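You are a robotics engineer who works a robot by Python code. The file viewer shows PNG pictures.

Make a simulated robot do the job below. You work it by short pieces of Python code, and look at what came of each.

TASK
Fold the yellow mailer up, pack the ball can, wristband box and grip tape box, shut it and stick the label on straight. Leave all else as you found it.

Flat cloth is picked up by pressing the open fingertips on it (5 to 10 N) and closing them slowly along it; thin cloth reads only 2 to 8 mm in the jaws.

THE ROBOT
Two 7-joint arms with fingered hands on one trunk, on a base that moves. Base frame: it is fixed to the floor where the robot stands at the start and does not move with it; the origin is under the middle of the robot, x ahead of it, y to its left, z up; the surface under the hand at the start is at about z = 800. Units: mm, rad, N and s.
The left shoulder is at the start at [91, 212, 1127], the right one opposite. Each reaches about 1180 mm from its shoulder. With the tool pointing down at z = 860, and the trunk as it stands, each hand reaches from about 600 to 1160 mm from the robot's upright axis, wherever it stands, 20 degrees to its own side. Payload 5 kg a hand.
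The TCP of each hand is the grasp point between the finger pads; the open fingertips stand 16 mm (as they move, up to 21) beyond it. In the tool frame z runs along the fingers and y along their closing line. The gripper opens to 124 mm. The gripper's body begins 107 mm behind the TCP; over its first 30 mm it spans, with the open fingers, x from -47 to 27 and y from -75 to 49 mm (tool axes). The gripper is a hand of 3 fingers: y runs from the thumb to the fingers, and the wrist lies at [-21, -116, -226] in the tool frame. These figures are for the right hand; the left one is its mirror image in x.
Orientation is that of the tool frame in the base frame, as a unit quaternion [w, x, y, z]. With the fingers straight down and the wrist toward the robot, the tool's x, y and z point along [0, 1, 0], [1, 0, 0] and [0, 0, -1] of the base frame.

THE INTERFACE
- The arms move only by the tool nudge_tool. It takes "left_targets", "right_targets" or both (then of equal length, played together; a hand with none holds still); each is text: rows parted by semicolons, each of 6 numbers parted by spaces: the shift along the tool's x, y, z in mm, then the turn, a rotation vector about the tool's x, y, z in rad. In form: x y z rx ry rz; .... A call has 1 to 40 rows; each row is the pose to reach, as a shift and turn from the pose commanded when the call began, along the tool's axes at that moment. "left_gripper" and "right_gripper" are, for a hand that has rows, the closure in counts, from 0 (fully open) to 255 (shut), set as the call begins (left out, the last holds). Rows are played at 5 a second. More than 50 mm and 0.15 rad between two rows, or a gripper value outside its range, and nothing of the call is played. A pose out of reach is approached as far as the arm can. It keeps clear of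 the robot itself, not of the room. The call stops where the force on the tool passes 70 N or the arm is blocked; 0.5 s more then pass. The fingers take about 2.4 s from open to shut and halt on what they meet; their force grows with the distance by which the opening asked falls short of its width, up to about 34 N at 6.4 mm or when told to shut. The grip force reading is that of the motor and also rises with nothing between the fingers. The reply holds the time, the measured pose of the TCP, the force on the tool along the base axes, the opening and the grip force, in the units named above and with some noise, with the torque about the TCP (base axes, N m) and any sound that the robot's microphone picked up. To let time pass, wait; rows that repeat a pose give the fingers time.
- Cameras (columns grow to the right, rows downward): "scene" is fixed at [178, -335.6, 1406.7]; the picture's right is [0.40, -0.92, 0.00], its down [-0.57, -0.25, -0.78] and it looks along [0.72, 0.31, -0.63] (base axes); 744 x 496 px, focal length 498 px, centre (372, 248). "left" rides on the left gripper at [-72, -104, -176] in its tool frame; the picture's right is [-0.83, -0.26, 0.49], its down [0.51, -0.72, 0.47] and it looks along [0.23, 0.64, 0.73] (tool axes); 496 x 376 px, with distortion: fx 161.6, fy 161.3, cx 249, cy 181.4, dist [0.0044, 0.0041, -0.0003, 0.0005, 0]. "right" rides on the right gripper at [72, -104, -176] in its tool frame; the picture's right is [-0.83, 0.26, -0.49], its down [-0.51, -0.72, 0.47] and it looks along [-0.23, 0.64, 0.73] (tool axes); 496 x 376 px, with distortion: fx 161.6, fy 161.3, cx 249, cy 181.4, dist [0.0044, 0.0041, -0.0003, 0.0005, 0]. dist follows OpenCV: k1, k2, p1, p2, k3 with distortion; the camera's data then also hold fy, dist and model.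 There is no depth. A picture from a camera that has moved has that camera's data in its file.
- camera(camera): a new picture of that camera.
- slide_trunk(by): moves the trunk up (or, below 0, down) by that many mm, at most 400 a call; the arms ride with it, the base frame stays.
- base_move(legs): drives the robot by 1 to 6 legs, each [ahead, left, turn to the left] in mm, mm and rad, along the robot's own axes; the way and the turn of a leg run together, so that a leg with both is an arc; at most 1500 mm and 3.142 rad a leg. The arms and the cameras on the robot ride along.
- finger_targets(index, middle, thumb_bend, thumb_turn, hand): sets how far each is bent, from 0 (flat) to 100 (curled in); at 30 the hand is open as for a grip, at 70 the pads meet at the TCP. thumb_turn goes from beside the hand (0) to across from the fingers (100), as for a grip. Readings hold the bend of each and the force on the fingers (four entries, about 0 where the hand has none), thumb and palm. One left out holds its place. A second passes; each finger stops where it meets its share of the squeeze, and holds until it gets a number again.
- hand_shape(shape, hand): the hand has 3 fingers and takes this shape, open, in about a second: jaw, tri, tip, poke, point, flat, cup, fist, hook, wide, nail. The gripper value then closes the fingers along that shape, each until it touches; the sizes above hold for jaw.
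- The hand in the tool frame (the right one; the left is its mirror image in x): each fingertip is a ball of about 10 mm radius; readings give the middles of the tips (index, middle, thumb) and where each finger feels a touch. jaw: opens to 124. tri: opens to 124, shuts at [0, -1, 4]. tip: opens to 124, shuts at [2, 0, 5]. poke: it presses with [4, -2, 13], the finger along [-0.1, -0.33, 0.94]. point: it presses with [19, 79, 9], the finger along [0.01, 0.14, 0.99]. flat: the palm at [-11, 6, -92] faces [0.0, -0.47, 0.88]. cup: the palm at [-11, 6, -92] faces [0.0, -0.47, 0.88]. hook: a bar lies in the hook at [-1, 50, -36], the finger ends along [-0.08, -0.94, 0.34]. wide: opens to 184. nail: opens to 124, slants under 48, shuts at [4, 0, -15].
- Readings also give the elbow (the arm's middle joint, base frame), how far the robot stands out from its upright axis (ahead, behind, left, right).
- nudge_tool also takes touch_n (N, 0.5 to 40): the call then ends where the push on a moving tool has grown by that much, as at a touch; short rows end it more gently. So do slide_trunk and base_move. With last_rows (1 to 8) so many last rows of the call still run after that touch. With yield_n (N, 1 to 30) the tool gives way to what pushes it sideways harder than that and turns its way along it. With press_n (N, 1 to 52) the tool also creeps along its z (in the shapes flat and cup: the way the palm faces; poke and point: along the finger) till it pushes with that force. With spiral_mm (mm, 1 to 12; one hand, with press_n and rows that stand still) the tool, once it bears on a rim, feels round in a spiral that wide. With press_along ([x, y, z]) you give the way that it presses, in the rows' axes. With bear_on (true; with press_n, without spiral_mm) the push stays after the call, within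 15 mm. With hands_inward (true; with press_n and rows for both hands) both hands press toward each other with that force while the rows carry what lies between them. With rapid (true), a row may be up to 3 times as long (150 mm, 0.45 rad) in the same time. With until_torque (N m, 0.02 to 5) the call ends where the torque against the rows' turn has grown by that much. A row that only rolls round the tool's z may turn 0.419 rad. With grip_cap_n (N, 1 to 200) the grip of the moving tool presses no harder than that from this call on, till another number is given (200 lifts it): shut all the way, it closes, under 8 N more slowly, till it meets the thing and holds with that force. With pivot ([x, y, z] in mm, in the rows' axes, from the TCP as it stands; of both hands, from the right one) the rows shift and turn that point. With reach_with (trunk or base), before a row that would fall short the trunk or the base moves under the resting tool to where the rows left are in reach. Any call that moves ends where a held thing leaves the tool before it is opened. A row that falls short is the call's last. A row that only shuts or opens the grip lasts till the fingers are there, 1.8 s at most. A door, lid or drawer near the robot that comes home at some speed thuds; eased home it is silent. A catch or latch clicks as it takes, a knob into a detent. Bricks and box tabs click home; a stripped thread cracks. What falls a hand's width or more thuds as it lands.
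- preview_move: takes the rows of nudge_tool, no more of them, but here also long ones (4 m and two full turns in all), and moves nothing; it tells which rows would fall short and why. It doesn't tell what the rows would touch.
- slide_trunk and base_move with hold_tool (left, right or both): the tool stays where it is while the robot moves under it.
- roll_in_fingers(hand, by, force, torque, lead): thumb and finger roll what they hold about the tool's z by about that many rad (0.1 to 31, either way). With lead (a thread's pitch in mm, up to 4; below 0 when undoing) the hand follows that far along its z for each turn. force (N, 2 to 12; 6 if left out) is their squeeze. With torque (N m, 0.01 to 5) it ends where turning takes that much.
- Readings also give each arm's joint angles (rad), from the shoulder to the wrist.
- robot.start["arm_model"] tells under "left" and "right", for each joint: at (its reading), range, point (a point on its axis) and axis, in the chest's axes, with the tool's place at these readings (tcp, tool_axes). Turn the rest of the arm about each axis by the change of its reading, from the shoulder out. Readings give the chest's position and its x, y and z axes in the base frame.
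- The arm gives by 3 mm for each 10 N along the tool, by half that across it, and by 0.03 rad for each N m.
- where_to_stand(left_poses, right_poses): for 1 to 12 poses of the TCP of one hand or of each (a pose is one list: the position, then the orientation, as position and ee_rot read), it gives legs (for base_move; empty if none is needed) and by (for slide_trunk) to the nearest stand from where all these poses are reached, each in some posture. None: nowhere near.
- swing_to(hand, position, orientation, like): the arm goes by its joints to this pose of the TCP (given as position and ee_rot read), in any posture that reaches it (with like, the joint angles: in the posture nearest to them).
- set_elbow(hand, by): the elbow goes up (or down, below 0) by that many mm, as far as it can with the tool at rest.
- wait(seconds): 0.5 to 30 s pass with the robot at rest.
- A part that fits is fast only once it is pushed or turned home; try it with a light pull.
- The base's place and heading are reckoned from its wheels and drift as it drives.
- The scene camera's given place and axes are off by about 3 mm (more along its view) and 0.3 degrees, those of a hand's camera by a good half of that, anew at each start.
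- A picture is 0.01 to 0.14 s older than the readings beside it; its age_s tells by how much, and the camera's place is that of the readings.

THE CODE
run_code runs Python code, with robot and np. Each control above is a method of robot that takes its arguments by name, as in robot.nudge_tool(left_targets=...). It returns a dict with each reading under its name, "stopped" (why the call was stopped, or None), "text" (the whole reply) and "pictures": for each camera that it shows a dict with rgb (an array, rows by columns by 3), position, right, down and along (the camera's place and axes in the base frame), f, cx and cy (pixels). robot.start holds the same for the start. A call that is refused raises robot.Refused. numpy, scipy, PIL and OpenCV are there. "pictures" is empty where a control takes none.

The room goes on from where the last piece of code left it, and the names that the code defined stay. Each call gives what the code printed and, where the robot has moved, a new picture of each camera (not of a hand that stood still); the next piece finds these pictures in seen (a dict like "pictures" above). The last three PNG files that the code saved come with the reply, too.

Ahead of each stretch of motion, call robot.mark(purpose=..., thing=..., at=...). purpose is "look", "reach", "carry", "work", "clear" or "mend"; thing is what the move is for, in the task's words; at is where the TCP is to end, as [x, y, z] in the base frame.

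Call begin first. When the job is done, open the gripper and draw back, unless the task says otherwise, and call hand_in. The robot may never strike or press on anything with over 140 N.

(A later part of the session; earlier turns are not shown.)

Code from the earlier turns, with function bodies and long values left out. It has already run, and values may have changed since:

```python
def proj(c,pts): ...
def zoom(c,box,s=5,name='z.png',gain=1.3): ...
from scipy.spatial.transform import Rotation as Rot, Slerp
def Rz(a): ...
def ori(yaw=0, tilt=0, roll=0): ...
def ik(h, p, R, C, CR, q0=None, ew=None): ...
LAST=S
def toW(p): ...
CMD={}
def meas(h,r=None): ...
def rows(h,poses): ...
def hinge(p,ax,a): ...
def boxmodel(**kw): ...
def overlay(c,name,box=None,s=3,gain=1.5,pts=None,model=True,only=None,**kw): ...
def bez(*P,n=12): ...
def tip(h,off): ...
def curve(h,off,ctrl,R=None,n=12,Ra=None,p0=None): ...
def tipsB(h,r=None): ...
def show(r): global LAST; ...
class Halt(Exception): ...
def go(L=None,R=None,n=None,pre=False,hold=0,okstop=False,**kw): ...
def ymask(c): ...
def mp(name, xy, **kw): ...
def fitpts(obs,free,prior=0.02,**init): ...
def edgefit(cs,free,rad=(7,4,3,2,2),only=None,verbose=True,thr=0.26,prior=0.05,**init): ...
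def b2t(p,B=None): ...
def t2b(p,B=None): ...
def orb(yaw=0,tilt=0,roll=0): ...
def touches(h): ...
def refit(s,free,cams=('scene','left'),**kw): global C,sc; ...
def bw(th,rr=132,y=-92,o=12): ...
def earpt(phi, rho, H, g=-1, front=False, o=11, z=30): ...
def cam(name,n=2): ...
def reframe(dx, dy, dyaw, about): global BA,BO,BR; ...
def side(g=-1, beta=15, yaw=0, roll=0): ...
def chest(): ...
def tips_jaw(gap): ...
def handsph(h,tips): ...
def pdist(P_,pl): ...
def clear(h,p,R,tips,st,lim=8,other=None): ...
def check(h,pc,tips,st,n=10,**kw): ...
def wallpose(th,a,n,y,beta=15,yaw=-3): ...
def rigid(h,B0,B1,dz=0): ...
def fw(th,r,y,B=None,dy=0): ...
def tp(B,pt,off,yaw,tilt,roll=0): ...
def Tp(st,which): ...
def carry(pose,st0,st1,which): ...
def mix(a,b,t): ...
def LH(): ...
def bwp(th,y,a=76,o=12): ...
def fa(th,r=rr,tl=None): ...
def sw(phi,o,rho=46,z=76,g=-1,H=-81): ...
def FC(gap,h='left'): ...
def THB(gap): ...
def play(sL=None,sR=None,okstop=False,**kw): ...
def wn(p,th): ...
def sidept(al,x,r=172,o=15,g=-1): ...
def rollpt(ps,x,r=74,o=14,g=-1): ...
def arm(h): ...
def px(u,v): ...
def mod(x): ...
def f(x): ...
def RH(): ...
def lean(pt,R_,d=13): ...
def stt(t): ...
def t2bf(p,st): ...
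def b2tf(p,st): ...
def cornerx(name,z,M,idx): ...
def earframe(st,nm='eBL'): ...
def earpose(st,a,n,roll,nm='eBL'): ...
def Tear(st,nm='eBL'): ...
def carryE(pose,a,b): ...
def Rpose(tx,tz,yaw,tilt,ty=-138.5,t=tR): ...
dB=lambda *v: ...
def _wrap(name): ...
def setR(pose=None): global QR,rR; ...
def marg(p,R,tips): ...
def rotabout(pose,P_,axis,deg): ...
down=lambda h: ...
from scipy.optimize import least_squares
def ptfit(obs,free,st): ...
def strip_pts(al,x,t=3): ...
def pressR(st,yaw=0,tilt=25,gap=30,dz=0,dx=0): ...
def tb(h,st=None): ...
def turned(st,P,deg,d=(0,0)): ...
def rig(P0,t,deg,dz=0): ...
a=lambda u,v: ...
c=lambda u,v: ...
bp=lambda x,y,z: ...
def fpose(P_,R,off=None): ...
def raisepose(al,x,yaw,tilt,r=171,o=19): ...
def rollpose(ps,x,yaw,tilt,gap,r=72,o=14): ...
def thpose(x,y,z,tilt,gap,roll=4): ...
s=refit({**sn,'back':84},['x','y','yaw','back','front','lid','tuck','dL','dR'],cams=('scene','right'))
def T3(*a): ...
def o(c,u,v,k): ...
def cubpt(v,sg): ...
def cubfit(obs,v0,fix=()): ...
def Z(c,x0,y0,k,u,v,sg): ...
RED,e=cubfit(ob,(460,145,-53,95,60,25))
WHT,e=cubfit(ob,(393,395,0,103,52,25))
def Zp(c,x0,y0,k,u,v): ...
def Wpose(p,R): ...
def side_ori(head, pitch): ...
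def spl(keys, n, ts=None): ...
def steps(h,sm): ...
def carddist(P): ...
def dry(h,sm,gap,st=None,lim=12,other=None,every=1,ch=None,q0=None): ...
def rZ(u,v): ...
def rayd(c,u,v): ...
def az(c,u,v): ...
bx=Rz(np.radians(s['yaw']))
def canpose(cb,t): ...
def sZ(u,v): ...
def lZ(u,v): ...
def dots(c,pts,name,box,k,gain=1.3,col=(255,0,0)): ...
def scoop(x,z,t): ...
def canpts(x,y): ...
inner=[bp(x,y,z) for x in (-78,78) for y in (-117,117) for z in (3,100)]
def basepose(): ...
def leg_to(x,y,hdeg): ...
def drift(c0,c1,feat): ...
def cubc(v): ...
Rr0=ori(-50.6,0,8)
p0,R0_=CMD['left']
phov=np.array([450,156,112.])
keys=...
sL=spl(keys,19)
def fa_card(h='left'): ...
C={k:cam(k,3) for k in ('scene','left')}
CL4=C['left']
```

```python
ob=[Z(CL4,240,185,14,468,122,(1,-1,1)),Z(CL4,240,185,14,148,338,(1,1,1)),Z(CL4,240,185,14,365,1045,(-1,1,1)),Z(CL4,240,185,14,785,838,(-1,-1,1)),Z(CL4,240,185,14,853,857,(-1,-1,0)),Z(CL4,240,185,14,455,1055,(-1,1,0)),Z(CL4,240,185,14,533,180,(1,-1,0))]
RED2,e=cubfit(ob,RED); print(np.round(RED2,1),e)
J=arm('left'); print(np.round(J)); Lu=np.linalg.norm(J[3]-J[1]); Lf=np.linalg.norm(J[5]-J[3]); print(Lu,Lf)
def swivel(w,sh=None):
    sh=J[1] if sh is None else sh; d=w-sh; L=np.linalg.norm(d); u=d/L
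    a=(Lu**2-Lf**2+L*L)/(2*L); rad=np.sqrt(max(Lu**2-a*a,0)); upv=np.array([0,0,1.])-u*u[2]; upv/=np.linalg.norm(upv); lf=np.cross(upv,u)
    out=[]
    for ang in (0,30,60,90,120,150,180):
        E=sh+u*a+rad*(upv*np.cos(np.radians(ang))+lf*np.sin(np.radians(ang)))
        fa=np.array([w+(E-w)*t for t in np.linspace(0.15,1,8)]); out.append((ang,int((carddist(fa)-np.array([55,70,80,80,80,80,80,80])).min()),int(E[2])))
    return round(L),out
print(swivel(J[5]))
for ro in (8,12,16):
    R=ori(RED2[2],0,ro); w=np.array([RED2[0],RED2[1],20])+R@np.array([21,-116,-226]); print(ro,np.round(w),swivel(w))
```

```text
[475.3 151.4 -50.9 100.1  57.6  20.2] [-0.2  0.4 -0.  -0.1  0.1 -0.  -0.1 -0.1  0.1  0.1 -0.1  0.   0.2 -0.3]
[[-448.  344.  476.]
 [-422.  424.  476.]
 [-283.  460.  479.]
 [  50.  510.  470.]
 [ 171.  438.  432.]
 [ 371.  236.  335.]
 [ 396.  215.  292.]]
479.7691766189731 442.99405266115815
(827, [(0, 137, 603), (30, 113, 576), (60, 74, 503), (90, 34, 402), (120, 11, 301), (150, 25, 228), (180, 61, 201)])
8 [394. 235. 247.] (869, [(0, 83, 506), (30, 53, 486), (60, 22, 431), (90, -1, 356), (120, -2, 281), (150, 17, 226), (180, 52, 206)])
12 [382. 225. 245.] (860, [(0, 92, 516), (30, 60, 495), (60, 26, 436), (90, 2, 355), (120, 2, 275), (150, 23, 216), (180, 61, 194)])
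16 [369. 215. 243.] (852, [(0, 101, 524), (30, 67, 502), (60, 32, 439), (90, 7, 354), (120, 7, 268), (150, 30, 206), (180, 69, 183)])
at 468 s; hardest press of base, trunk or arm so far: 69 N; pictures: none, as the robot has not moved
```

```python
RED=RED2
r=robot.set_elbow(hand='left',by=100); show(r); print(fa_card())
Rr0=ori(RED[2],0,5); pr0=np.array([RED[0],RED[1],0])-Rr0@np.array([2,0,5.]); pr0[2]=20
err=meas('left')[0]-CMD['left'][0]; print(err,pr0)
sL=spl([CMD['left'],(pr0-err+[-2,0,40],Rr0),(pr0-err+[0,0,12],Rr0)],4,ts=[0,2.5,4])
r=play(sL,None); print(fa_card())
C={k:cam(k,2) for k in ('left',)}
dots(C['left'],cubc(RED),'z1.png',(160,120,340,310),6,gain=1.5,col=(0,0,255))
```

```text
t=469.9 stop=None
 left: B[453.  153.8 109.7] F[ 0.5 -0.6 -0.5] gap 130.4 g 0.0 elb[ 51. 444. 556.] ff[0.1, 0.1, 0.1, 0.0, 0.0, 0.1] tips[[494, 92, 107], [513, 107, 109], [405, 212, 109]]
 right: B[-229.3 -458.4  221.6] F[0.2 0.8 0.6] gap 30.9 g 0.1 elb[-766. -368.  658.] ff[0.0, 0.1, 0.0, 0.0, 0.0, 0.1] tips[[-204, -456, 229], [-210, -481, 230], [-250, -452, 205]]
(array([129., 105., 103., 124., 156., 195., 238., 281.]), array([ 50., 444., 560.]), array([372., 238., 336.]))
[ 2.98968651 -2.189496   -2.3       ] [473.38363133 149.90281055  20.        ]
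t=471.9 stop=None
 left: B[471.1 152.2  30.7] F[ 0.3 -0.3  0.1] gap 130.5 g 0.1 elb[ 56. 452. 449.] ff[0.0, 0.0, 0.0, 0.0, 0.0, 0.0] tips[[511, 90, 28], [530, 104, 29], [423, 211, 30]]
 right: B[-229.6 -458.3  221.3] F[-0.2  0.5 -0.6] gap 30.9 g 0.0 elb[-767. -371.  653.] ff[0.1, 0.1, 0.0, 0.0, 0.0, 0.0] tips[[-204, -456, 229], [-210, -481, 230], [-250, -452, 204]]
  off by left [ 0.7  0.1 -3.6]
(array([106.,  55.,  26.,  33.,  61., 102., 146., 191.]), array([ 56., 450., 445.]), array([401., 243., 258.]))
at 472 s; hardest press of base, trunk or arm so far: 69 N; pictures: scene, left, z1.png
```

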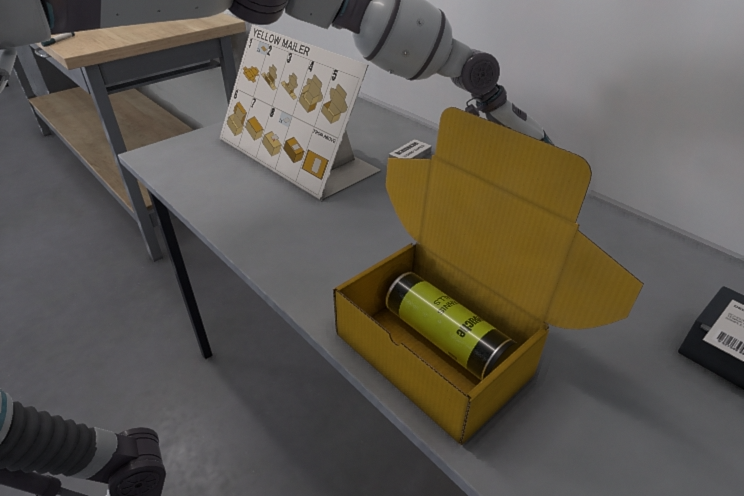

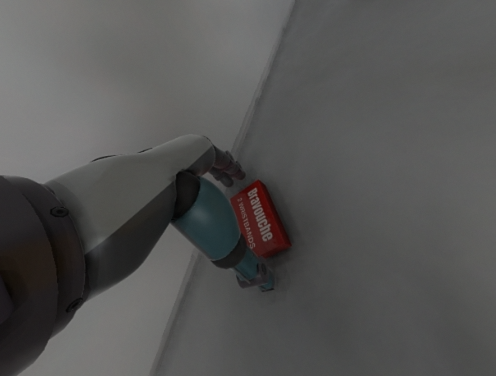

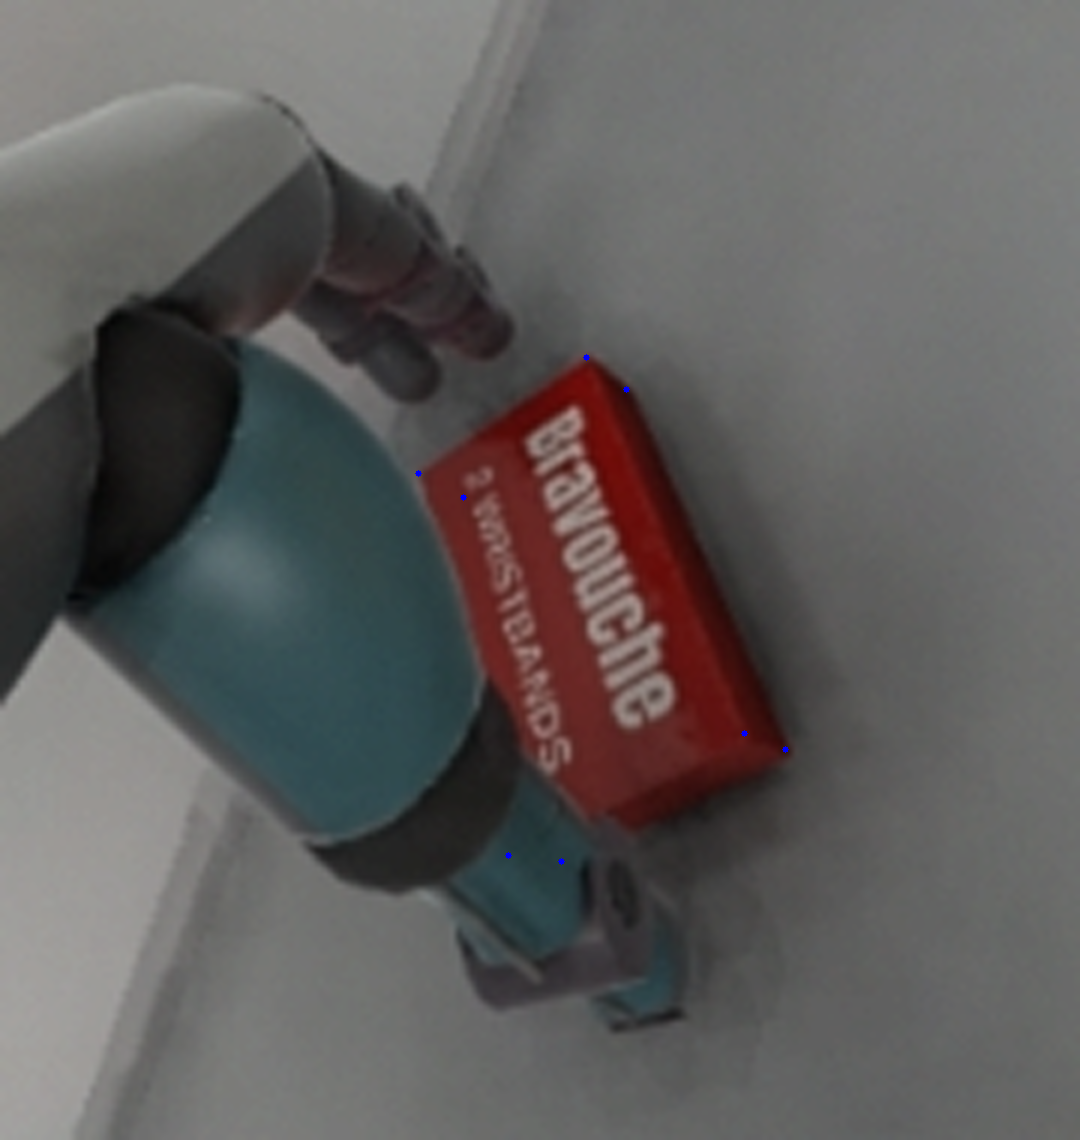

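```python
p,R=CMD['left']; tg=p+np.array([1.5,-1.5,-11.5])
r=play([(tg,R)]*4,None,left_gripper=255,grip_cap_n=14)
print(touches('left'),fa_card())
```

```text
t=473.2 stop=None
 left: B[472.9 151.8  21.4] F[ 0.5  0.  -0.6] gap 98.7 g 0.1 elb[ 54. 442. 435.] ff[0.1, 0.0, 0.0, 0.0, 0.1, 0.1] tips[[503, 102, 16], [522, 117, 18], [434, 201, 19]]
 right: B[-229.5 -458.3  221.2] F[0.1 0.6 1. ] gap 30.9 g 0.1 elb[-767. -371.  653.] ff[0.0, 0.1, 0.0, 0.0, 0.1, 0.1] tips[[-204, -456, 229], [-210, -481, 230], [-250, -452, 204]]
   left_mean force [-0.13, -0.13, 0.08]
   right_mean force [0.37, 0.07, -0.03]
[] (array([107.,  54.,  22.,  26.,  54.,  94., 139., 185.]), array([ 56., 446., 435.]), array([402., 242., 248.]))
at 473 s; hardest press of base, trunk or arm so far: 69 N; pictures: scene, left
```

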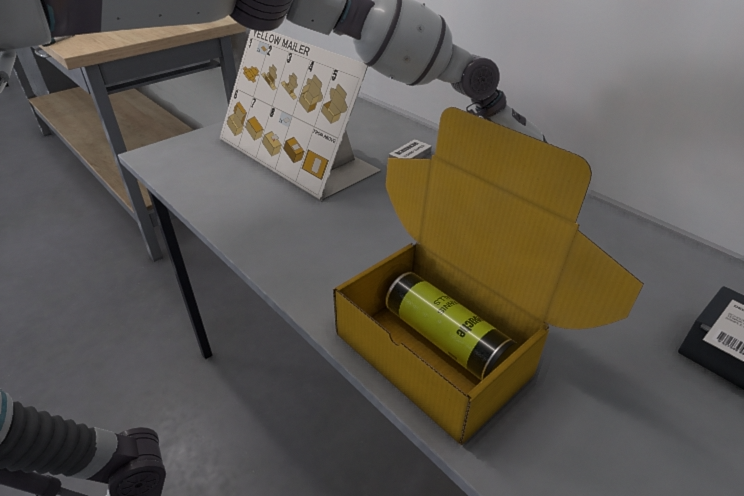

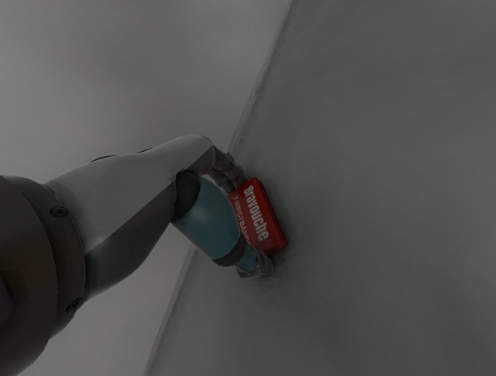

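```python
r=robot.camera(camera='left'); print(r['text'][:900])
```

```text
taken
at 473 s; hardest press of base, trunk or arm so far: 69 N; pictures: none, as the robot has not moved
```

```python
robot.mark(purpose='carry',thing='wristband box',at=toW(bp(-36,0,24)).tolist())
p,R=CMD['left']
r=play([(p+[0,0,1],R),(p+[0,0,8],R),(p+[-2,0,20],R)],None,okstop=True)
print(touches('left'),LAST['left_fingertips'])
C={k:cam(k,2) for k in ('left',)}
zoom(C['left'],(160,120,340,310),s=6,name='z1.png',gain=1.8)
```

```text
t=474.3 stop=None
 left: B[469.9 152.2  43. ] F[ 0.2 -0.7 -0.3] gap 95.5 g 14.1 elb[ 59. 454. 453.] ff[8.6, 4.2, 0.0, 0.1, 12.8, 0.0] tips[[498, 105, 37], [518, 119, 39], [433, 199, 39]]
 right: B[-229.8 -458.2  221.3] F[0.3 0.1 0.3] gap 30.9 g 0.0 elb[-767. -371.  653.] ff[0.1, 0.0, 0.1, 0.0, 0.0, 0.1] tips[[-204, -456, 229], [-210, -481, 230], [-250, -452, 204]]
   left_touch [[-8.1, 48.2, 5.1], [16.3, 48.5, 5.0], [0.5, -51.4, 2.2]]
[[494.0, 110.0, 37.0], [513.0, 125.0, 39.0], [438.0, 193.0, 41.0]] [[-8.3, 54.8, 4.9], [15.7, 56.1, 5.4], [0.2, -59.7, 3.9]]
at 474 s; hardest press of base, trunk or arm so far: 69 N; pictures: scene, left, z1.png
```

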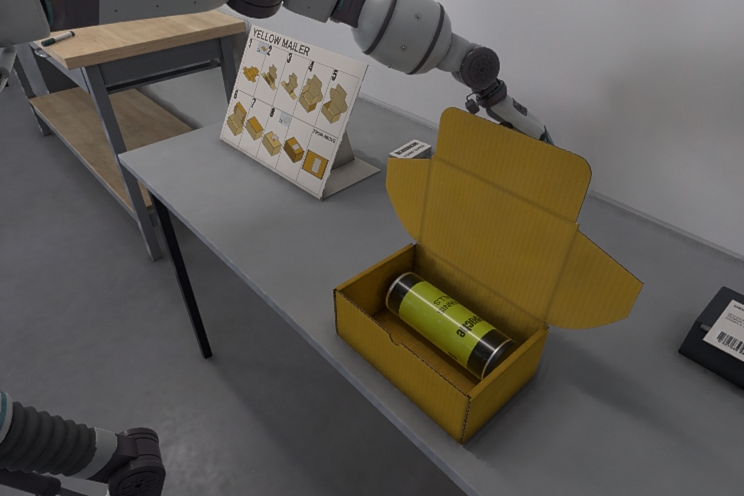

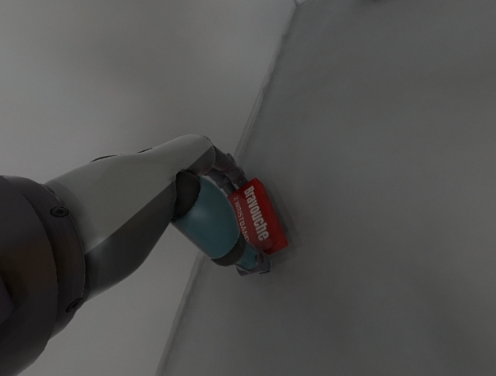

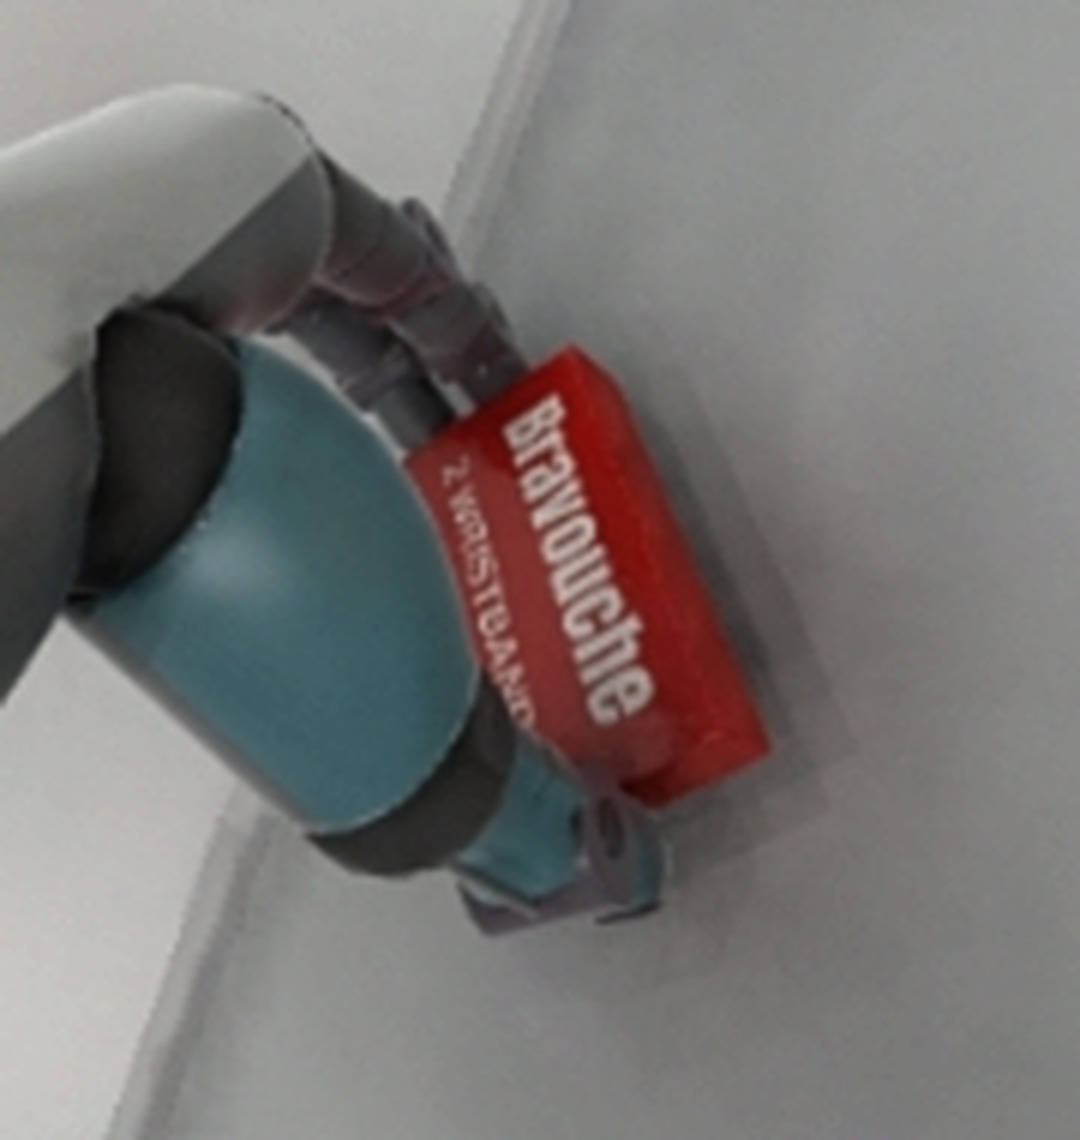

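```python
def posefit(obs,dims,c0,yaw0):
    def P(v,sg): return v[:3]+(Rz(np.radians(v[3]))@Rot.from_euler('xy',v[4:6],degrees=True).as_matrix())@np.array([sg[0]*dims[0]/2,sg[1]*dims[1]/2,(sg[2]-.5)*dims[2]])
    def f(v): return np.concatenate([np.array(proj(c,P(v,sg))).ravel()-np.array([u,vv]) for c,u,vv,sg in obs]+[v[4:6]*0.05])
    r=least_squares(f,list(c0)+[yaw0,0,0]); return r.x,np.round(r.fun,1)
c=C['left']
ob=[Z(c,160,120,6,573,346,(1,-1,1)),Z(c,160,120,6,405,459,(1,1,1)),Z(c,160,120,6,618,380,(1,-1,0)),Z(c,160,120,6,773,748,(-1,-1,0)),Z(c,160,120,6,727,727,(-1,-1,1))]
v,e=posefit(ob,RED[3:],(470,152,30),-51); print(np.round(v,1),e)
pm,Rm=meas('left')
ob_c=Rm.T@(v[:3]-pm); ob_R=Rm.T@Rz(np.radians(v[3])); print(ob_c)
def objpose(cb,yaw,rx=0):
    Ro=bx@Rot.from_euler('y',rx,degrees=True).as_matrix()@Rz(np.radians(yaw)); R=Ro@ob_R.T
    return bp(*cb)-R@ob_c,R
for y in (-20,0,20):
    print(y,clear('left',*objpose((-36,y,13),-90),tips_jaw(108),s,lim=14))
print(np.round(objpose((-36,0,13),-90)[1],2))
print(chest()[0],arm('left')[1])
```

```text
[ 4.732e+02  1.496e+02  2.820e+01 -5.140e+01  3.000e-01  9.000e-01] [ 0.6 -0.3 -0.2  0.5 -0.1 -0.1 -0.3 -0.2  0.1  0.2  0.   0. ]
[-0.39801405  4.04511464 14.79163616]
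-20 ['base:idxT 7', 'front:idxM 8', 'eFR:midK 13', 'iR:midK 7', 'table:idxT 10']
0 ['base:idxT 7', 'front:idxM 8', 'table:idxT 10']
20 ['base:idxT 7', 'front:idxM 8', 'table:idxT 10']
[[ 1.   -0.    0.09]
 [-0.   -1.    0.  ]
 [ 0.09 -0.   -1.  ]]
[-504.71452128  230.02303828  485.4       ] [-422.16900384  425.82221623  477.368     ]
at 474 s; hardest press of base, trunk or arm so far: 69 N; pictures: none, as the robot has not moved
```

```python
ph,Rh=objpose((-34,0,135),-90)
p0,R0_=CMD['left']
keys=[(p0,R0_),(np.array([420,170,130.]),ori(-45,0,7)),(np.array([260,215,215.]),ori(-28,0,11)),(np.array([68,215,255.]),ori(-12,0,14)),(np.array([-20,90,240.]),ori(-28,0,12)),(np.array([-52,-20,195.]),ori(-66,0,8)),(ph,Rh)]
sL=spl(keys,24); print(steps('left',sL))
q=dry('left',sL,96,every=1,lim=25)
print(robot.preview_move(left_targets=rows('left',sL))['text'])
```

```text
(np.float64(52.1), 0.122)
0 [452. 158.  83.] e0.0 q [ 2.1  0.5 -2.3  1.   2.1 -0.4 -0.2]  wz 309 []
1 [430. 166. 118.] e0.0 q [ 2.2  0.5 -2.4  1.2  2.  -0.4  0.1]  wz 344 []
2 [404. 176. 145.] e0.0 q [ 2.4  0.5 -2.6  1.3  1.8 -0.3  0.4]  wz 371 []
3 [370. 189. 168.] e0.0 q [ 2.5  0.5 -2.6  1.5  1.5 -0.4  0.7]  wz 393 []
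4 [332. 202. 187.] e0.0 q [ 2.5  0.6 -2.6  1.7  1.3 -0.5  1. ]  wz 413 []
5 [293. 212. 204.] e0.0 q [ 2.6  0.6 -2.5  1.8  1.1 -0.6  1.1]  wz 429 []
6 [253. 215. 217.] e0.0 q [ 2.6  0.6 -2.5  1.9  1.1 -0.7  1.3]  wz 442 []
7 [211. 215. 229.] e0.0 q [ 2.7  0.6 -2.5  2.   1.1 -0.8  1.4]  wz 454 []
8 [165. 215. 241.] e0.0 q [ 2.7  0.6 -2.5  2.1  1.1 -1.   1.5]  wz 465 []
9 [121. 215. 249.] e0.0 q [ 2.7  0.6 -2.5  2.2  1.1 -1.   1.6]  wz 474 []
10 [ 83. 215. 254.] e0.0 q [ 2.8  0.6 -2.5  2.3  1.1 -1.1  1.7]  wz 478 []
11 [ 51. 209. 254.] e0.0 q [ 2.8  0.6 -2.4  2.4  1.1 -1.2  1.8]  wz 478 []
12 [ 22. 176. 251.] e0.0 q [ 2.7  0.5 -2.4  2.4  1.1 -1.2  1.8]  wz 475 ['dL:idxT 9']
13 [ -3. 130. 246.] e0.0 q [ 2.7  0.4 -2.3  2.4  1.1 -1.2  1.9]  wz 470 ['dL:midT 12']
14 [-19.  92. 240.] e0.0 q [ 2.7  0.3 -2.3  2.4  1.1 -1.1  1.9]  wz 465 ['lid:mid 18', 'tuck:midK 15', 'dL:mid 17']
15 [-28.  67. 234.] e0.0 q [ 2.7  0.3 -2.3  2.3  1.  -1.1  1.8]  wz 460 ['tuck:midK 25']
16 [-35.  43. 227.] e0.0 q [ 2.6  0.3 -2.3  2.3  1.  -1.   1.7]  wz 453 []
17 [-41.  22. 219.] e0.0 q [ 2.6  0.3 -2.3  2.3  0.9 -0.9  1.7]  wz 445 []
18 [-46.   3. 210.] e0.0 q [ 2.6  0.3 -2.3  2.3  0.9 -0.8  1.6]  wz 436 []
19 [-50. -13. 200.] e0.0 q [ 2.6  0.3 -2.3  2.2  0.8 -0.8  1.5]  wz 426 []
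20 [-54. -26. 190.] e0.0 q [ 2.5  0.3 -2.3  2.2  0.8 -0.7  1.4]  wz 416 []
21 [-58. -37. 178.] e0.0 q [ 2.5  0.3 -2.3  2.2  0.8 -0.5  1.4]  wz 404 []
22 [-61. -46. 164.] e0.0 q [ 2.5  0.2 -2.3  2.1  0.8 -0.4  1.3]  wz 391 []
23 [-64. -53. 150.] e0.0 q [ 2.5  0.2 -2.4  2.1  0.7 -0.3  1.2]  wz 376 []
every row is in reach
left fingertips at the last pose, as now bent (base frame): [[607.0, -251.0, 944.0], [628.0, -262.0, 946.0], [661.0, -151.0, 945.0]]
at 474 s; hardest press of base, trunk or arm so far: 69 N; pictures: scene
```

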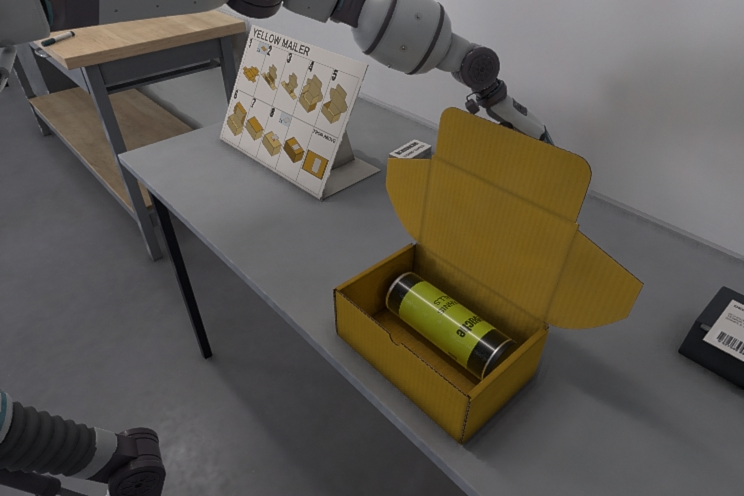

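```python
keys=[(p0,R0_),(np.array([420,170,130.]),ori(-45,0,7)),(np.array([260,218,220.]),ori(-26,0,11)),(np.array([62,225,270.]),ori(-7,0,15)),(np.array([-30,95,250.]),ori(-22,0,13)),(np.array([-55,-20,195.]),ori(-64,0,8)),(ph,Rh)]
sL=spl(keys,None); print(len(sL),steps('left',sL))
print([ (i,c_) for i,(p,R) in enumerate(sL) for c_ in clear('left',p,R,tips_jaw(96),s,lim=20)])
if steps('left',sL)[0]>49.5: sL=spl(keys,len(sL)+2)
r=play(sL,None)
C={k:cam(k,2) for k in ('scene','left')}
pm,Rm=meas('left'); cb=pm+Rm@ob_c; print(np.round(t2bf(cb,s),1))
foot=[bp(-34+a*29,b*50,3) for a in (-1,1) for b in (-1,1)]
dots(C['left'],canpts(40,2)+inner+foot,'z1.png',(130,60,430,376),4,gain=1.6)
dots(C['scene'],canpts(40,2)+inner+foot,'z2.png',(320,200,570,450),5,gain=1.5)
```

```text
27 (np.float64(49.0), 0.115)
[]
t=480.2 stop=None
 left: B[-62.3 -53.8 148.6] F[ 0.2 -0.1 -0.2] gap 95.4 g 14.3 elb[ 41. 431. 596.] ff[8.5, 4.2, 0.0, 0.0, 12.8, 0.1] tips[[-71, -109, 143], [-47, -110, 145], [-61, 6, 145]]
 right: B[-231.3 -458.7  222.2] F[ 0.6  0.5 -0.1] gap 30.9 g 0.0 elb[-767. -367.  652.] ff[0.0, 0.0, 0.0, 0.0, 0.0, 0.0] tips[[-206, -456, 230], [-212, -481, 231], [-252, -452, 205]]
   left_touch [[-8.0, 47.3, 5.7], [16.1, 47.7, 4.6], [0.1, -50.9, 1.8]]
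[-32.4  -0.6 133.8]
at 480 s; hardest press of base, trunk or arm so far: 69 N; pictures: scene, left, z1.png, z2.png
```

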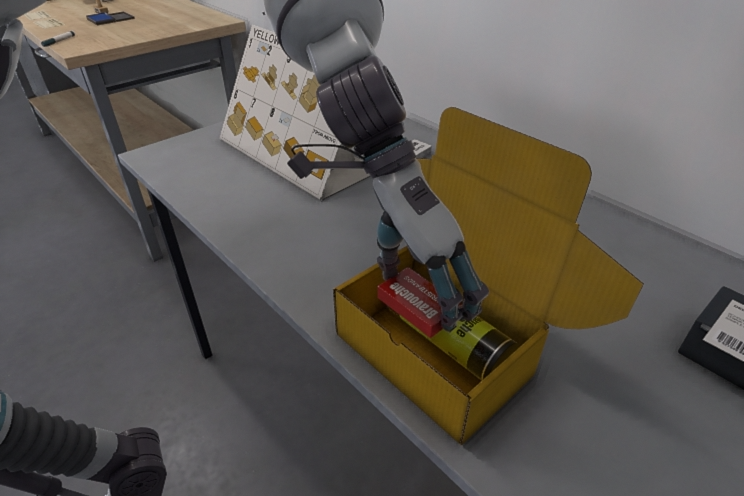

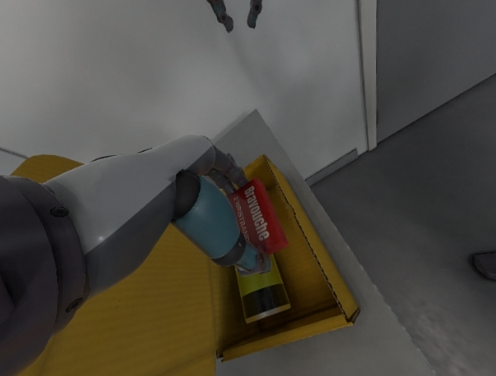

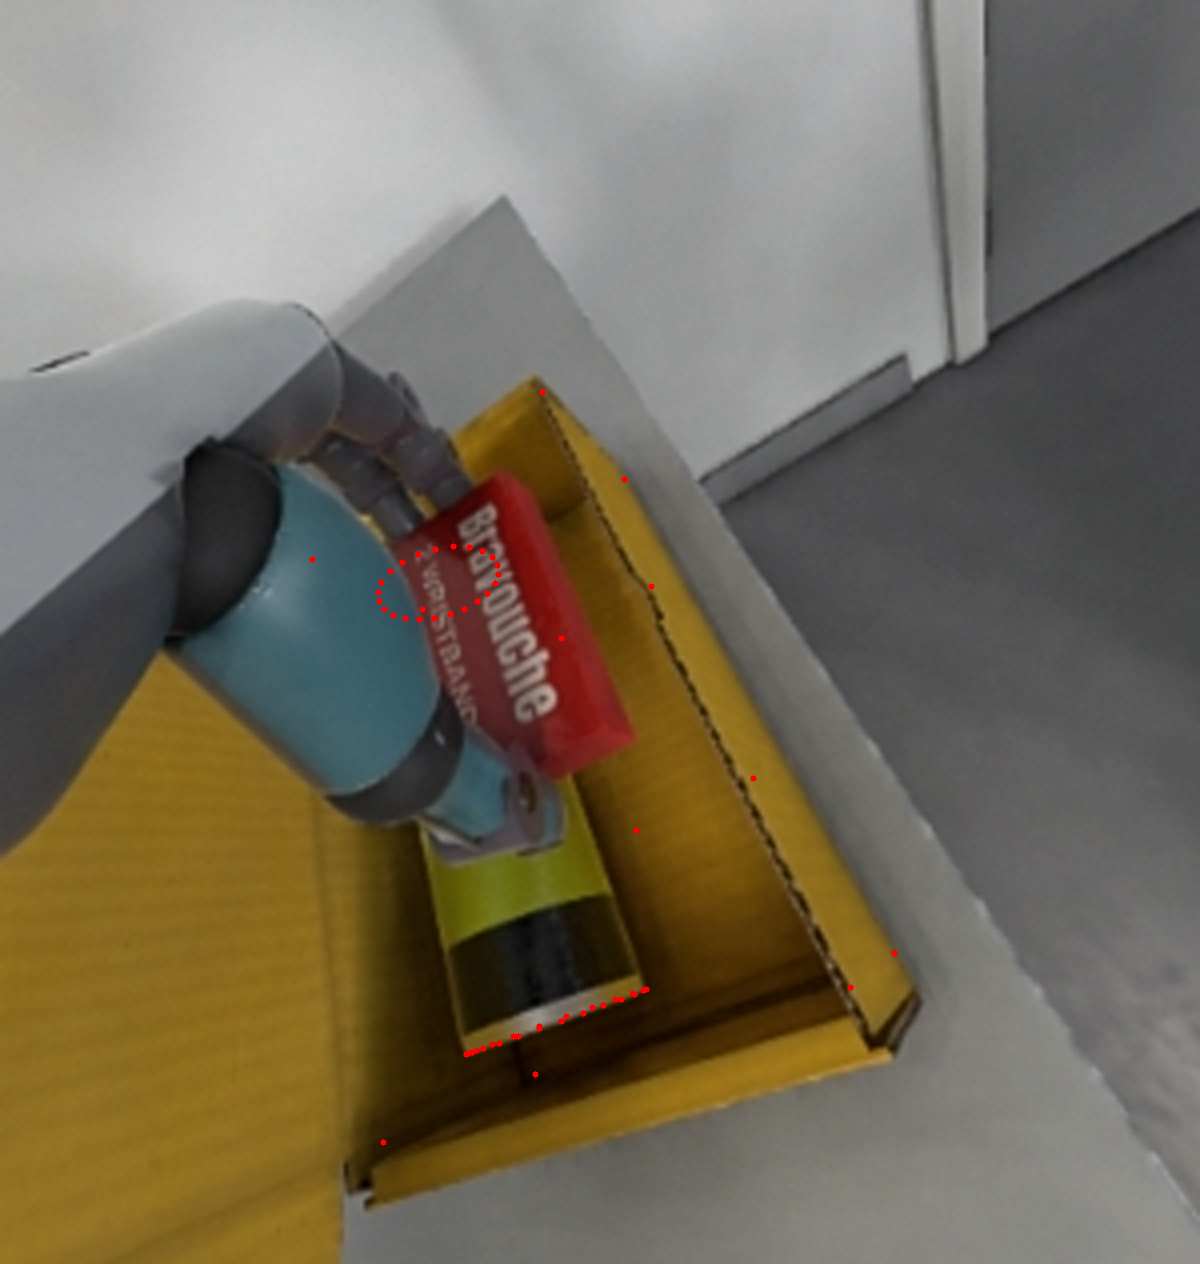

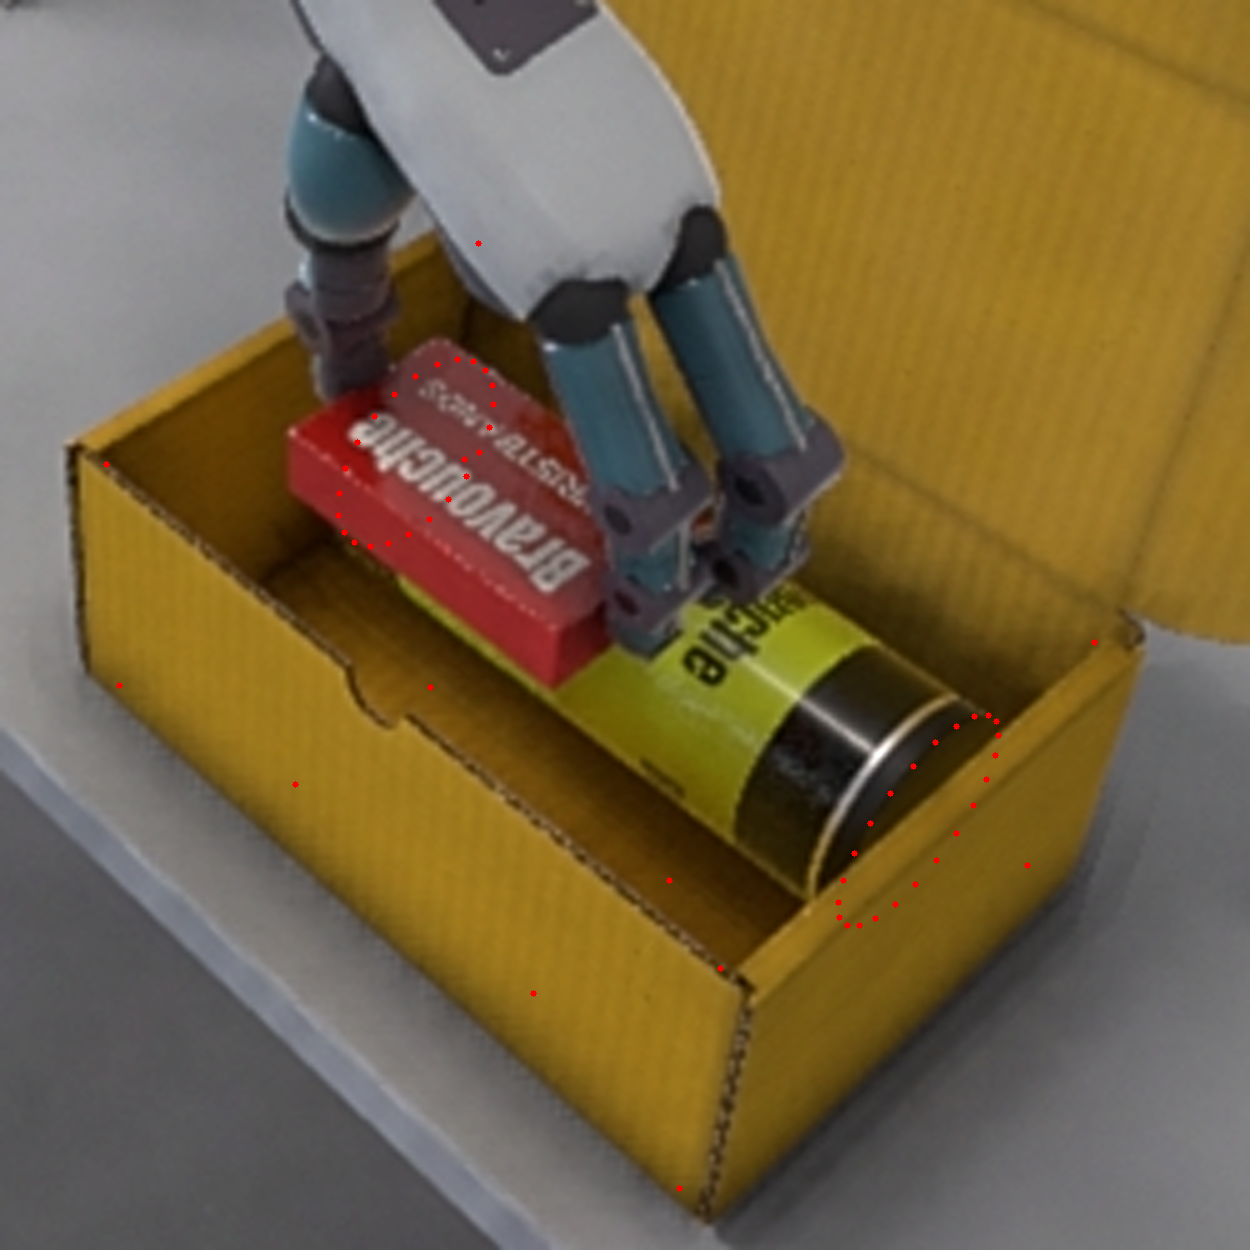

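```python
r=play(spl([CMD['left'],objpose((-35,0,28),-90)],5),None,okstop=True)
if abs(r['left_force'][2])<2.5:
    r=play(spl([CMD['left'],objpose((-35,0,10),-90)],4),None,okstop=True,touch_n=2.5)
pm,Rm=meas('left'); print(np.round(t2bf(pm+Rm@ob_c,s),1))
```

```text
t=481.8 stop=None
 left: B[-64.2 -51.8  42.4] F[-0.2  0.8 -1. ] gap 95.4 g 14.2 elb[ 58. 426. 497.] ff[8.5, 4.3, 0.0, 0.0, 12.7, 0.0] tips[[-73, -107, 36], [-48, -108, 38], [-63, 8, 39]]
 right: B[-231.2 -458.9  222. ] F[ 0.5  0.2 -0.3] gap 30.9 g 0.1 elb[-767. -370.  656.] ff[0.0, 0.0, 0.0, 0.0, 0.0, 0.0] tips[[-205, -457, 230], [-211, -481, 231], [-252, -453, 205]]
   left_touch [[-7.2, 47.7, 5.1], [15.5, 47.6, 4.7], [-0.6, -51.3, 2.5]]
t=483.5 stop=stopped in row 4 (left hand): the force on the tool changed by as much as was asked; the commanded pose now lies on the row's line, as far along as the tool got
 left: B[-63.5 -53.8  24.6] F[ 0.  -0.1  0.5] gap 95.4 g 14.4 elb[ 58. 425. 480.] ff[8.5, 4.1, 0.0, 0.1, 12.9, 0.1] tips[[-71, -109, 19], [-48, -110, 21], [-63, 6, 21]]
 right: B[-231.  -459.   221.7] F[ 0.2  0.5 -0.1] gap 30.9 g 0.1 elb[-767. -370.  656.] ff[0.0, 0.0, 0.0, 0.0, 0.0, 0.0] tips[[-205, -457, 230], [-211, -481, 231], [-252, -453, 205]]
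   left_touch [[-8.7, 48.7, 5.0], [16.7, 47.4, 4.8], [0.1, -51.7, 1.2]]
   stopped in row 4 (left hand) the force on the tool changed by as much as was asked; the commanded pose now lies on the row's line, as far along as the tool got
[-33.6  -0.7   9.8]
at 484 s; hardest press of base, trunk or arm so far: 69 N; pictures: scene, left
```

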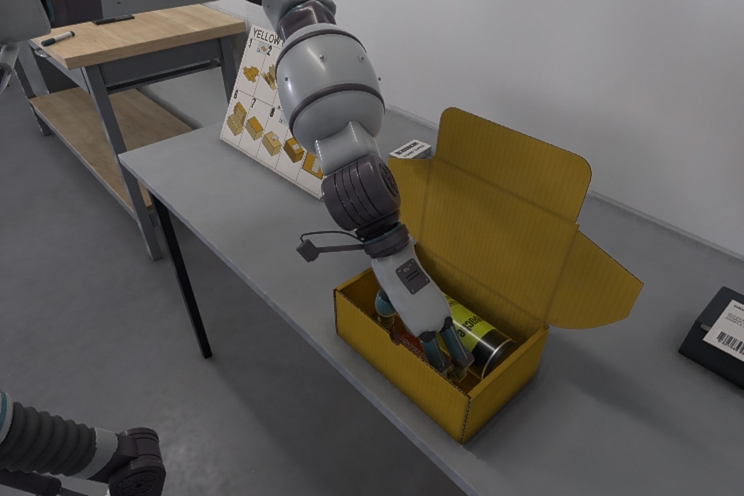

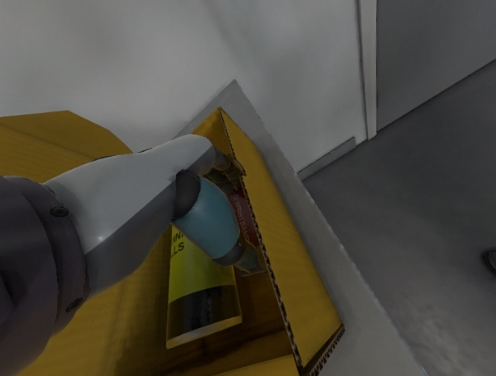

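```python
WHT[:2]=(408,409.5)
J=arm('left'); print(np.round(J[1]))
nm,ce,ra=handsph('left',tips_jaw(130))
Cc,CRc=chest()
for yo,ro in [(0,15),(10,15),(10,20),(10,30),(15,30),(15,35),(20,25),(10,40)]:
    R=ori(WHT[2]+yo,0,ro); p=np.array([WHT[0],WHT[1],18]); w=p+R@np.array([21,-116,-226])
    W=p+ce@R.T; cd=carddist(W)-ra
    q,e,JJ=ik('left',p,R,Cc,CRc,np.array([2.1,0.6,-2.1,1.4,1.4,-0.6,0.5]))
    print(yo,ro,np.round(w),nm[int(cd.argmin())],int(cd.min()),[x[:2] for x in swivel(w)[1][:4]],swivel(w)[0],np.round(q,1))
```

```text
[-423.  425.  477.]
0 15 [297. 358. 242.] wrist 2 [(0, 0), (30, -18), (60, -38), (90, -47)] 761 [ 2.   0.8 -2.2  1.4  0.9 -1.   1.3]
10 15 [308. 340. 242.] wrist 22 [(0, 14), (30, -4), (60, -23), (90, -33)] 773 [ 2.   0.7 -2.2  1.3  1.  -1.1  1.5]
10 20 [313. 321. 238.] wrist 41 [(0, 29), (30, 4), (60, -24), (90, -39)] 782 [ 2.1  0.7 -2.3  1.3  1.  -1.1  1.4]
10 30 [324. 285. 224.] wrist 80 [(0, 48), (30, 17), (60, -12), (90, -25)] 801 [ 2.   0.6 -2.3  1.2  1.1 -1.2  1.4]
15 30 [335. 279. 224.] wrist 91 [(0, 52), (30, 22), (60, -11), (90, -30)] 813 [ 2.   0.5 -2.3  1.1  1.1 -1.2  1.4]
15 35 [342. 262. 215.] wrist 110 [(0, 62), (30, 27), (60, -10), (90, -28)] 825 [ 2.   0.5 -2.4  1.1  1.2 -1.3  1.3]
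20 25 [339. 289. 232.] wrist 82 [(0, 46), (30, 17), (60, -12), (90, -30)] 812 [ 2.   0.6 -2.3  1.1  1.2 -1.2  1.5]
10 40 [334. 252. 205.] wrist 117 [(0, 68), (30, 30), (60, -6), (90, -23)] 823 [ 2.   0.5 -2.4  1.1  1.1 -1.3  1.3]
at 484 s; hardest press of base, trunk or arm so far: 69 N; pictures: none, as the robot has not moved
```

```python
C={k:cam(k,2) for k in ('scene',)}
J=arm('left'); u_=(J[4]-J[5]); u_/=np.linalg.norm(u_)
print(np.round(u_,2), np.round((J[3]-J[5])/np.linalg.norm(J[3]-J[5]),2))
vw=J[5]-np.array(C['scene']['position']); n_=np.cross(u_,vw); n_/=np.linalg.norm(n_)
pts=[J[5]+u_*t+n_*rr for t in range(-60,330,30) for rr in (-80,-60,-40,0,40,60,80)]
dots(C['scene'],pts,'z1.png',(220,0,460,270),5,gain=1.2)
```

```text
[0.35 0.79 0.5 ] [0.27 0.82 0.51]
at 484 s; hardest press of base, trunk or arm so far: 69 N; pictures: z1.png
```

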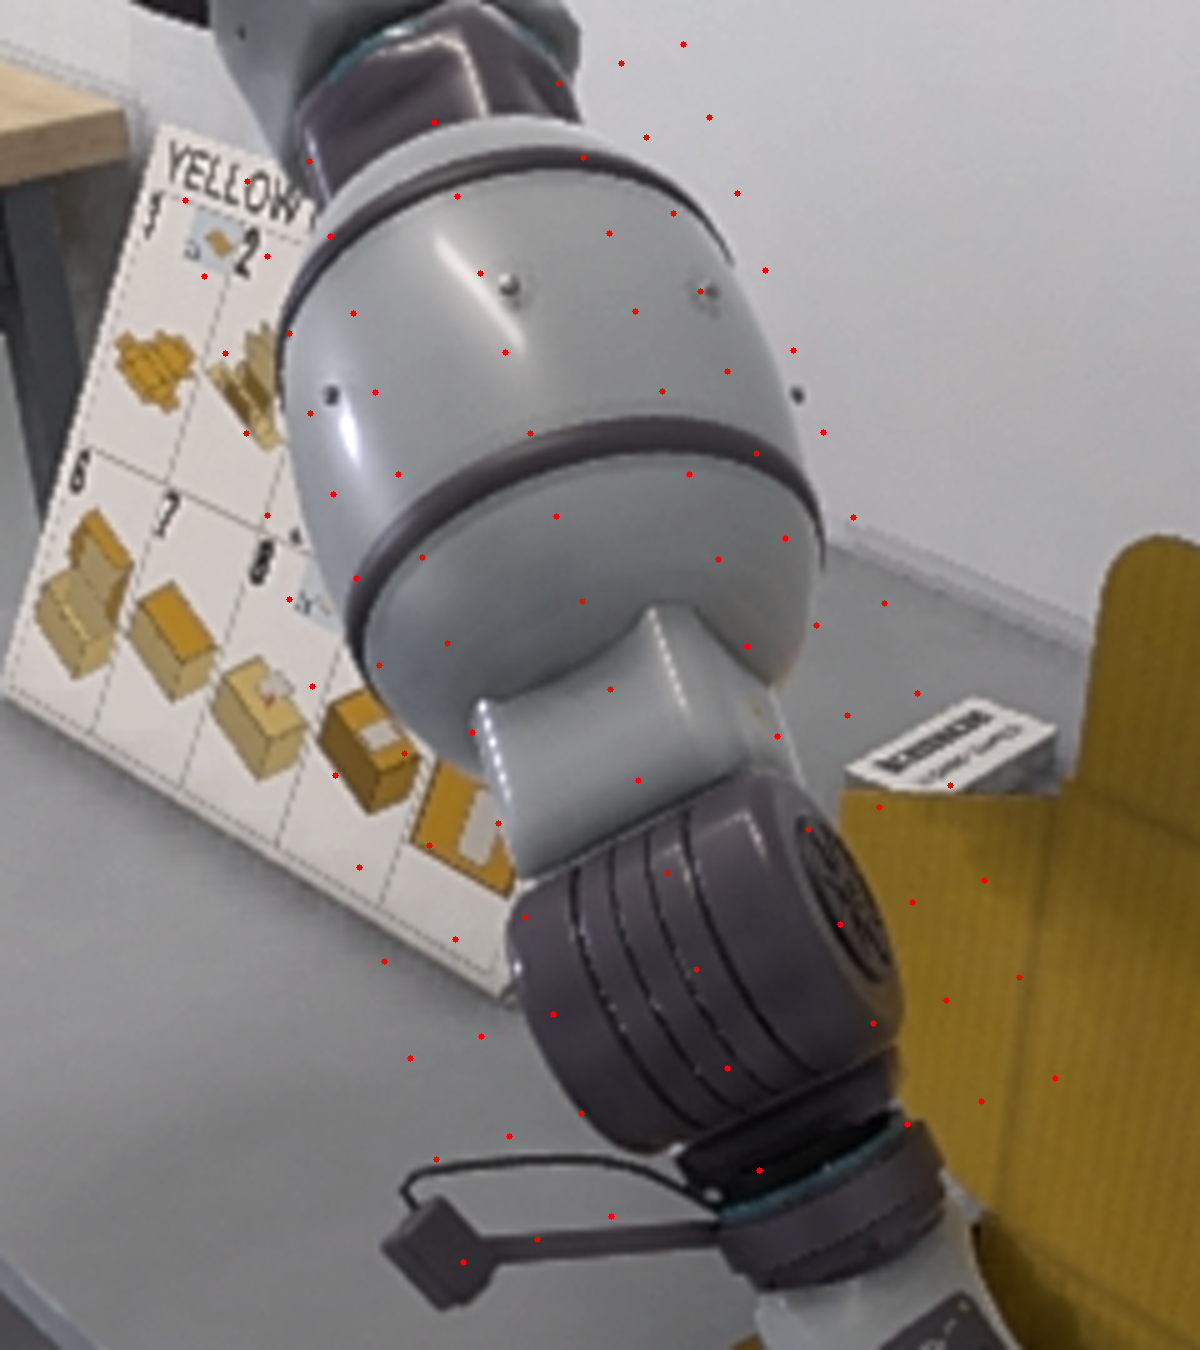

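```python
FT_=np.array([0,50,90,115,140,170,200,230,260,330]); FR_=np.array([52,45,55,70,73,74,72,68,50,48])
def fa_card(h='left'):
    J=arm(h); u=J[4]-J[5]; u/=np.linalg.norm(u); return int((carddist(J[5]+FT_[:,None]*u)-FR_).min()), np.round(J[3]), np.round(J[5])
def swivel2(w,sh,angs=(40,60,80)):
    d=w-sh; L=np.linalg.norm(d); u=d/L
    a=(Lu**2-Lf**2+L*L)/(2*L); rad=np.sqrt(max(Lu**2-a*a,0)); upv=np.array([0,0,1.])-u*u[2]; upv/=np.linalg.norm(upv); lf=np.cross(upv,u)
    out=[]
    for ang in angs:
        e=upv*np.cos(np.radians(ang))+lf*np.sin(np.radians(ang)); E=sh+u*a+(rad-35)*e
        f=(E-w)/np.linalg.norm(E-w); out.append(int((carddist(w+FT_[:,None]*f)-FR_).min()))
    return round(L),out
for sh in [(-423,425,477),(-480,425,477),(-510,425,477),(-480,400,477),(-470,425,570)]:
    print(sh)
    for yo,ro in [(5,15),(10,15),(10,20),(15,20),(10,25),(10,30),(15,35)]:
        R=ori(WHT[2]+yo,0,ro); p=np.array([WHT[0],WHT[1],18]); w=p+R@np.array([21,-116,-226])
        print('  ',yo,ro,swivel2(w,np.array(sh,float)))
```

```text
(-423, 425, 477)
   5 15 (766, [-10, -23, -30])
   10 15 (773, [-9, -22, -31])
   10 20 (781, [-6, -23, -33])
   15 20 (790, [-4, -21, -33])
   10 25 (791, [0, -17, -27])
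   10 30 (801, [9, -9, -19])
   15 35 (825, [20, 3, -8])
(-480, 425, 477)
   5 15 (820, [-8, -16, -21])
   10 15 (827, [-6, -15, -21])
   10 20 (835, [-2, -13, -19])
   15 20 (844, [0, -11, -17])
   10 25 (845, [5, -4, -11])
   10 30 (854, [17, 7, 0])
   15 35 (878, [32, 23, 17])
(-510, 425, 477)
   5 15 (849, [-5, -11, -16])
   10 15 (855, [-3, -10, -15])
   10 20 (864, [1, -5, -10])
   15 20 (872, [4, -3, -7])
   10 25 (873, [11, 3, 0])
   10 30 (883, [23, 17, 13])
   15 35 (906, [42, 38, 35])
(-480, 400, 477)
   5 15 (818, [-6, -15, -19])
   10 15 (824, [-4, -14, -19])
   10 20 (833, [0, -11, -17])
   15 20 (841, [2, -9, -15])
   10 25 (841, [7, -2, -8])
   10 30 (851, [19, 9, 2])
   15 35 (873, [34, 25, 19])
(-470, 425, 570)
   5 15 (843, [-4, -12, -16])
   10 15 (849, [-2, -10, -15])
   10 20 (857, [2, -6, -12])
   15 20 (866, [5, -3, -9])
   10 25 (867, [11, 2, -2])
   10 30 (877, [23, 15, 11])
   15 35 (901, [41, 35, 32])
at 484 s; hardest press of base, trunk or arm so far: 69 N; pictures: none, as the robot has not moved
```

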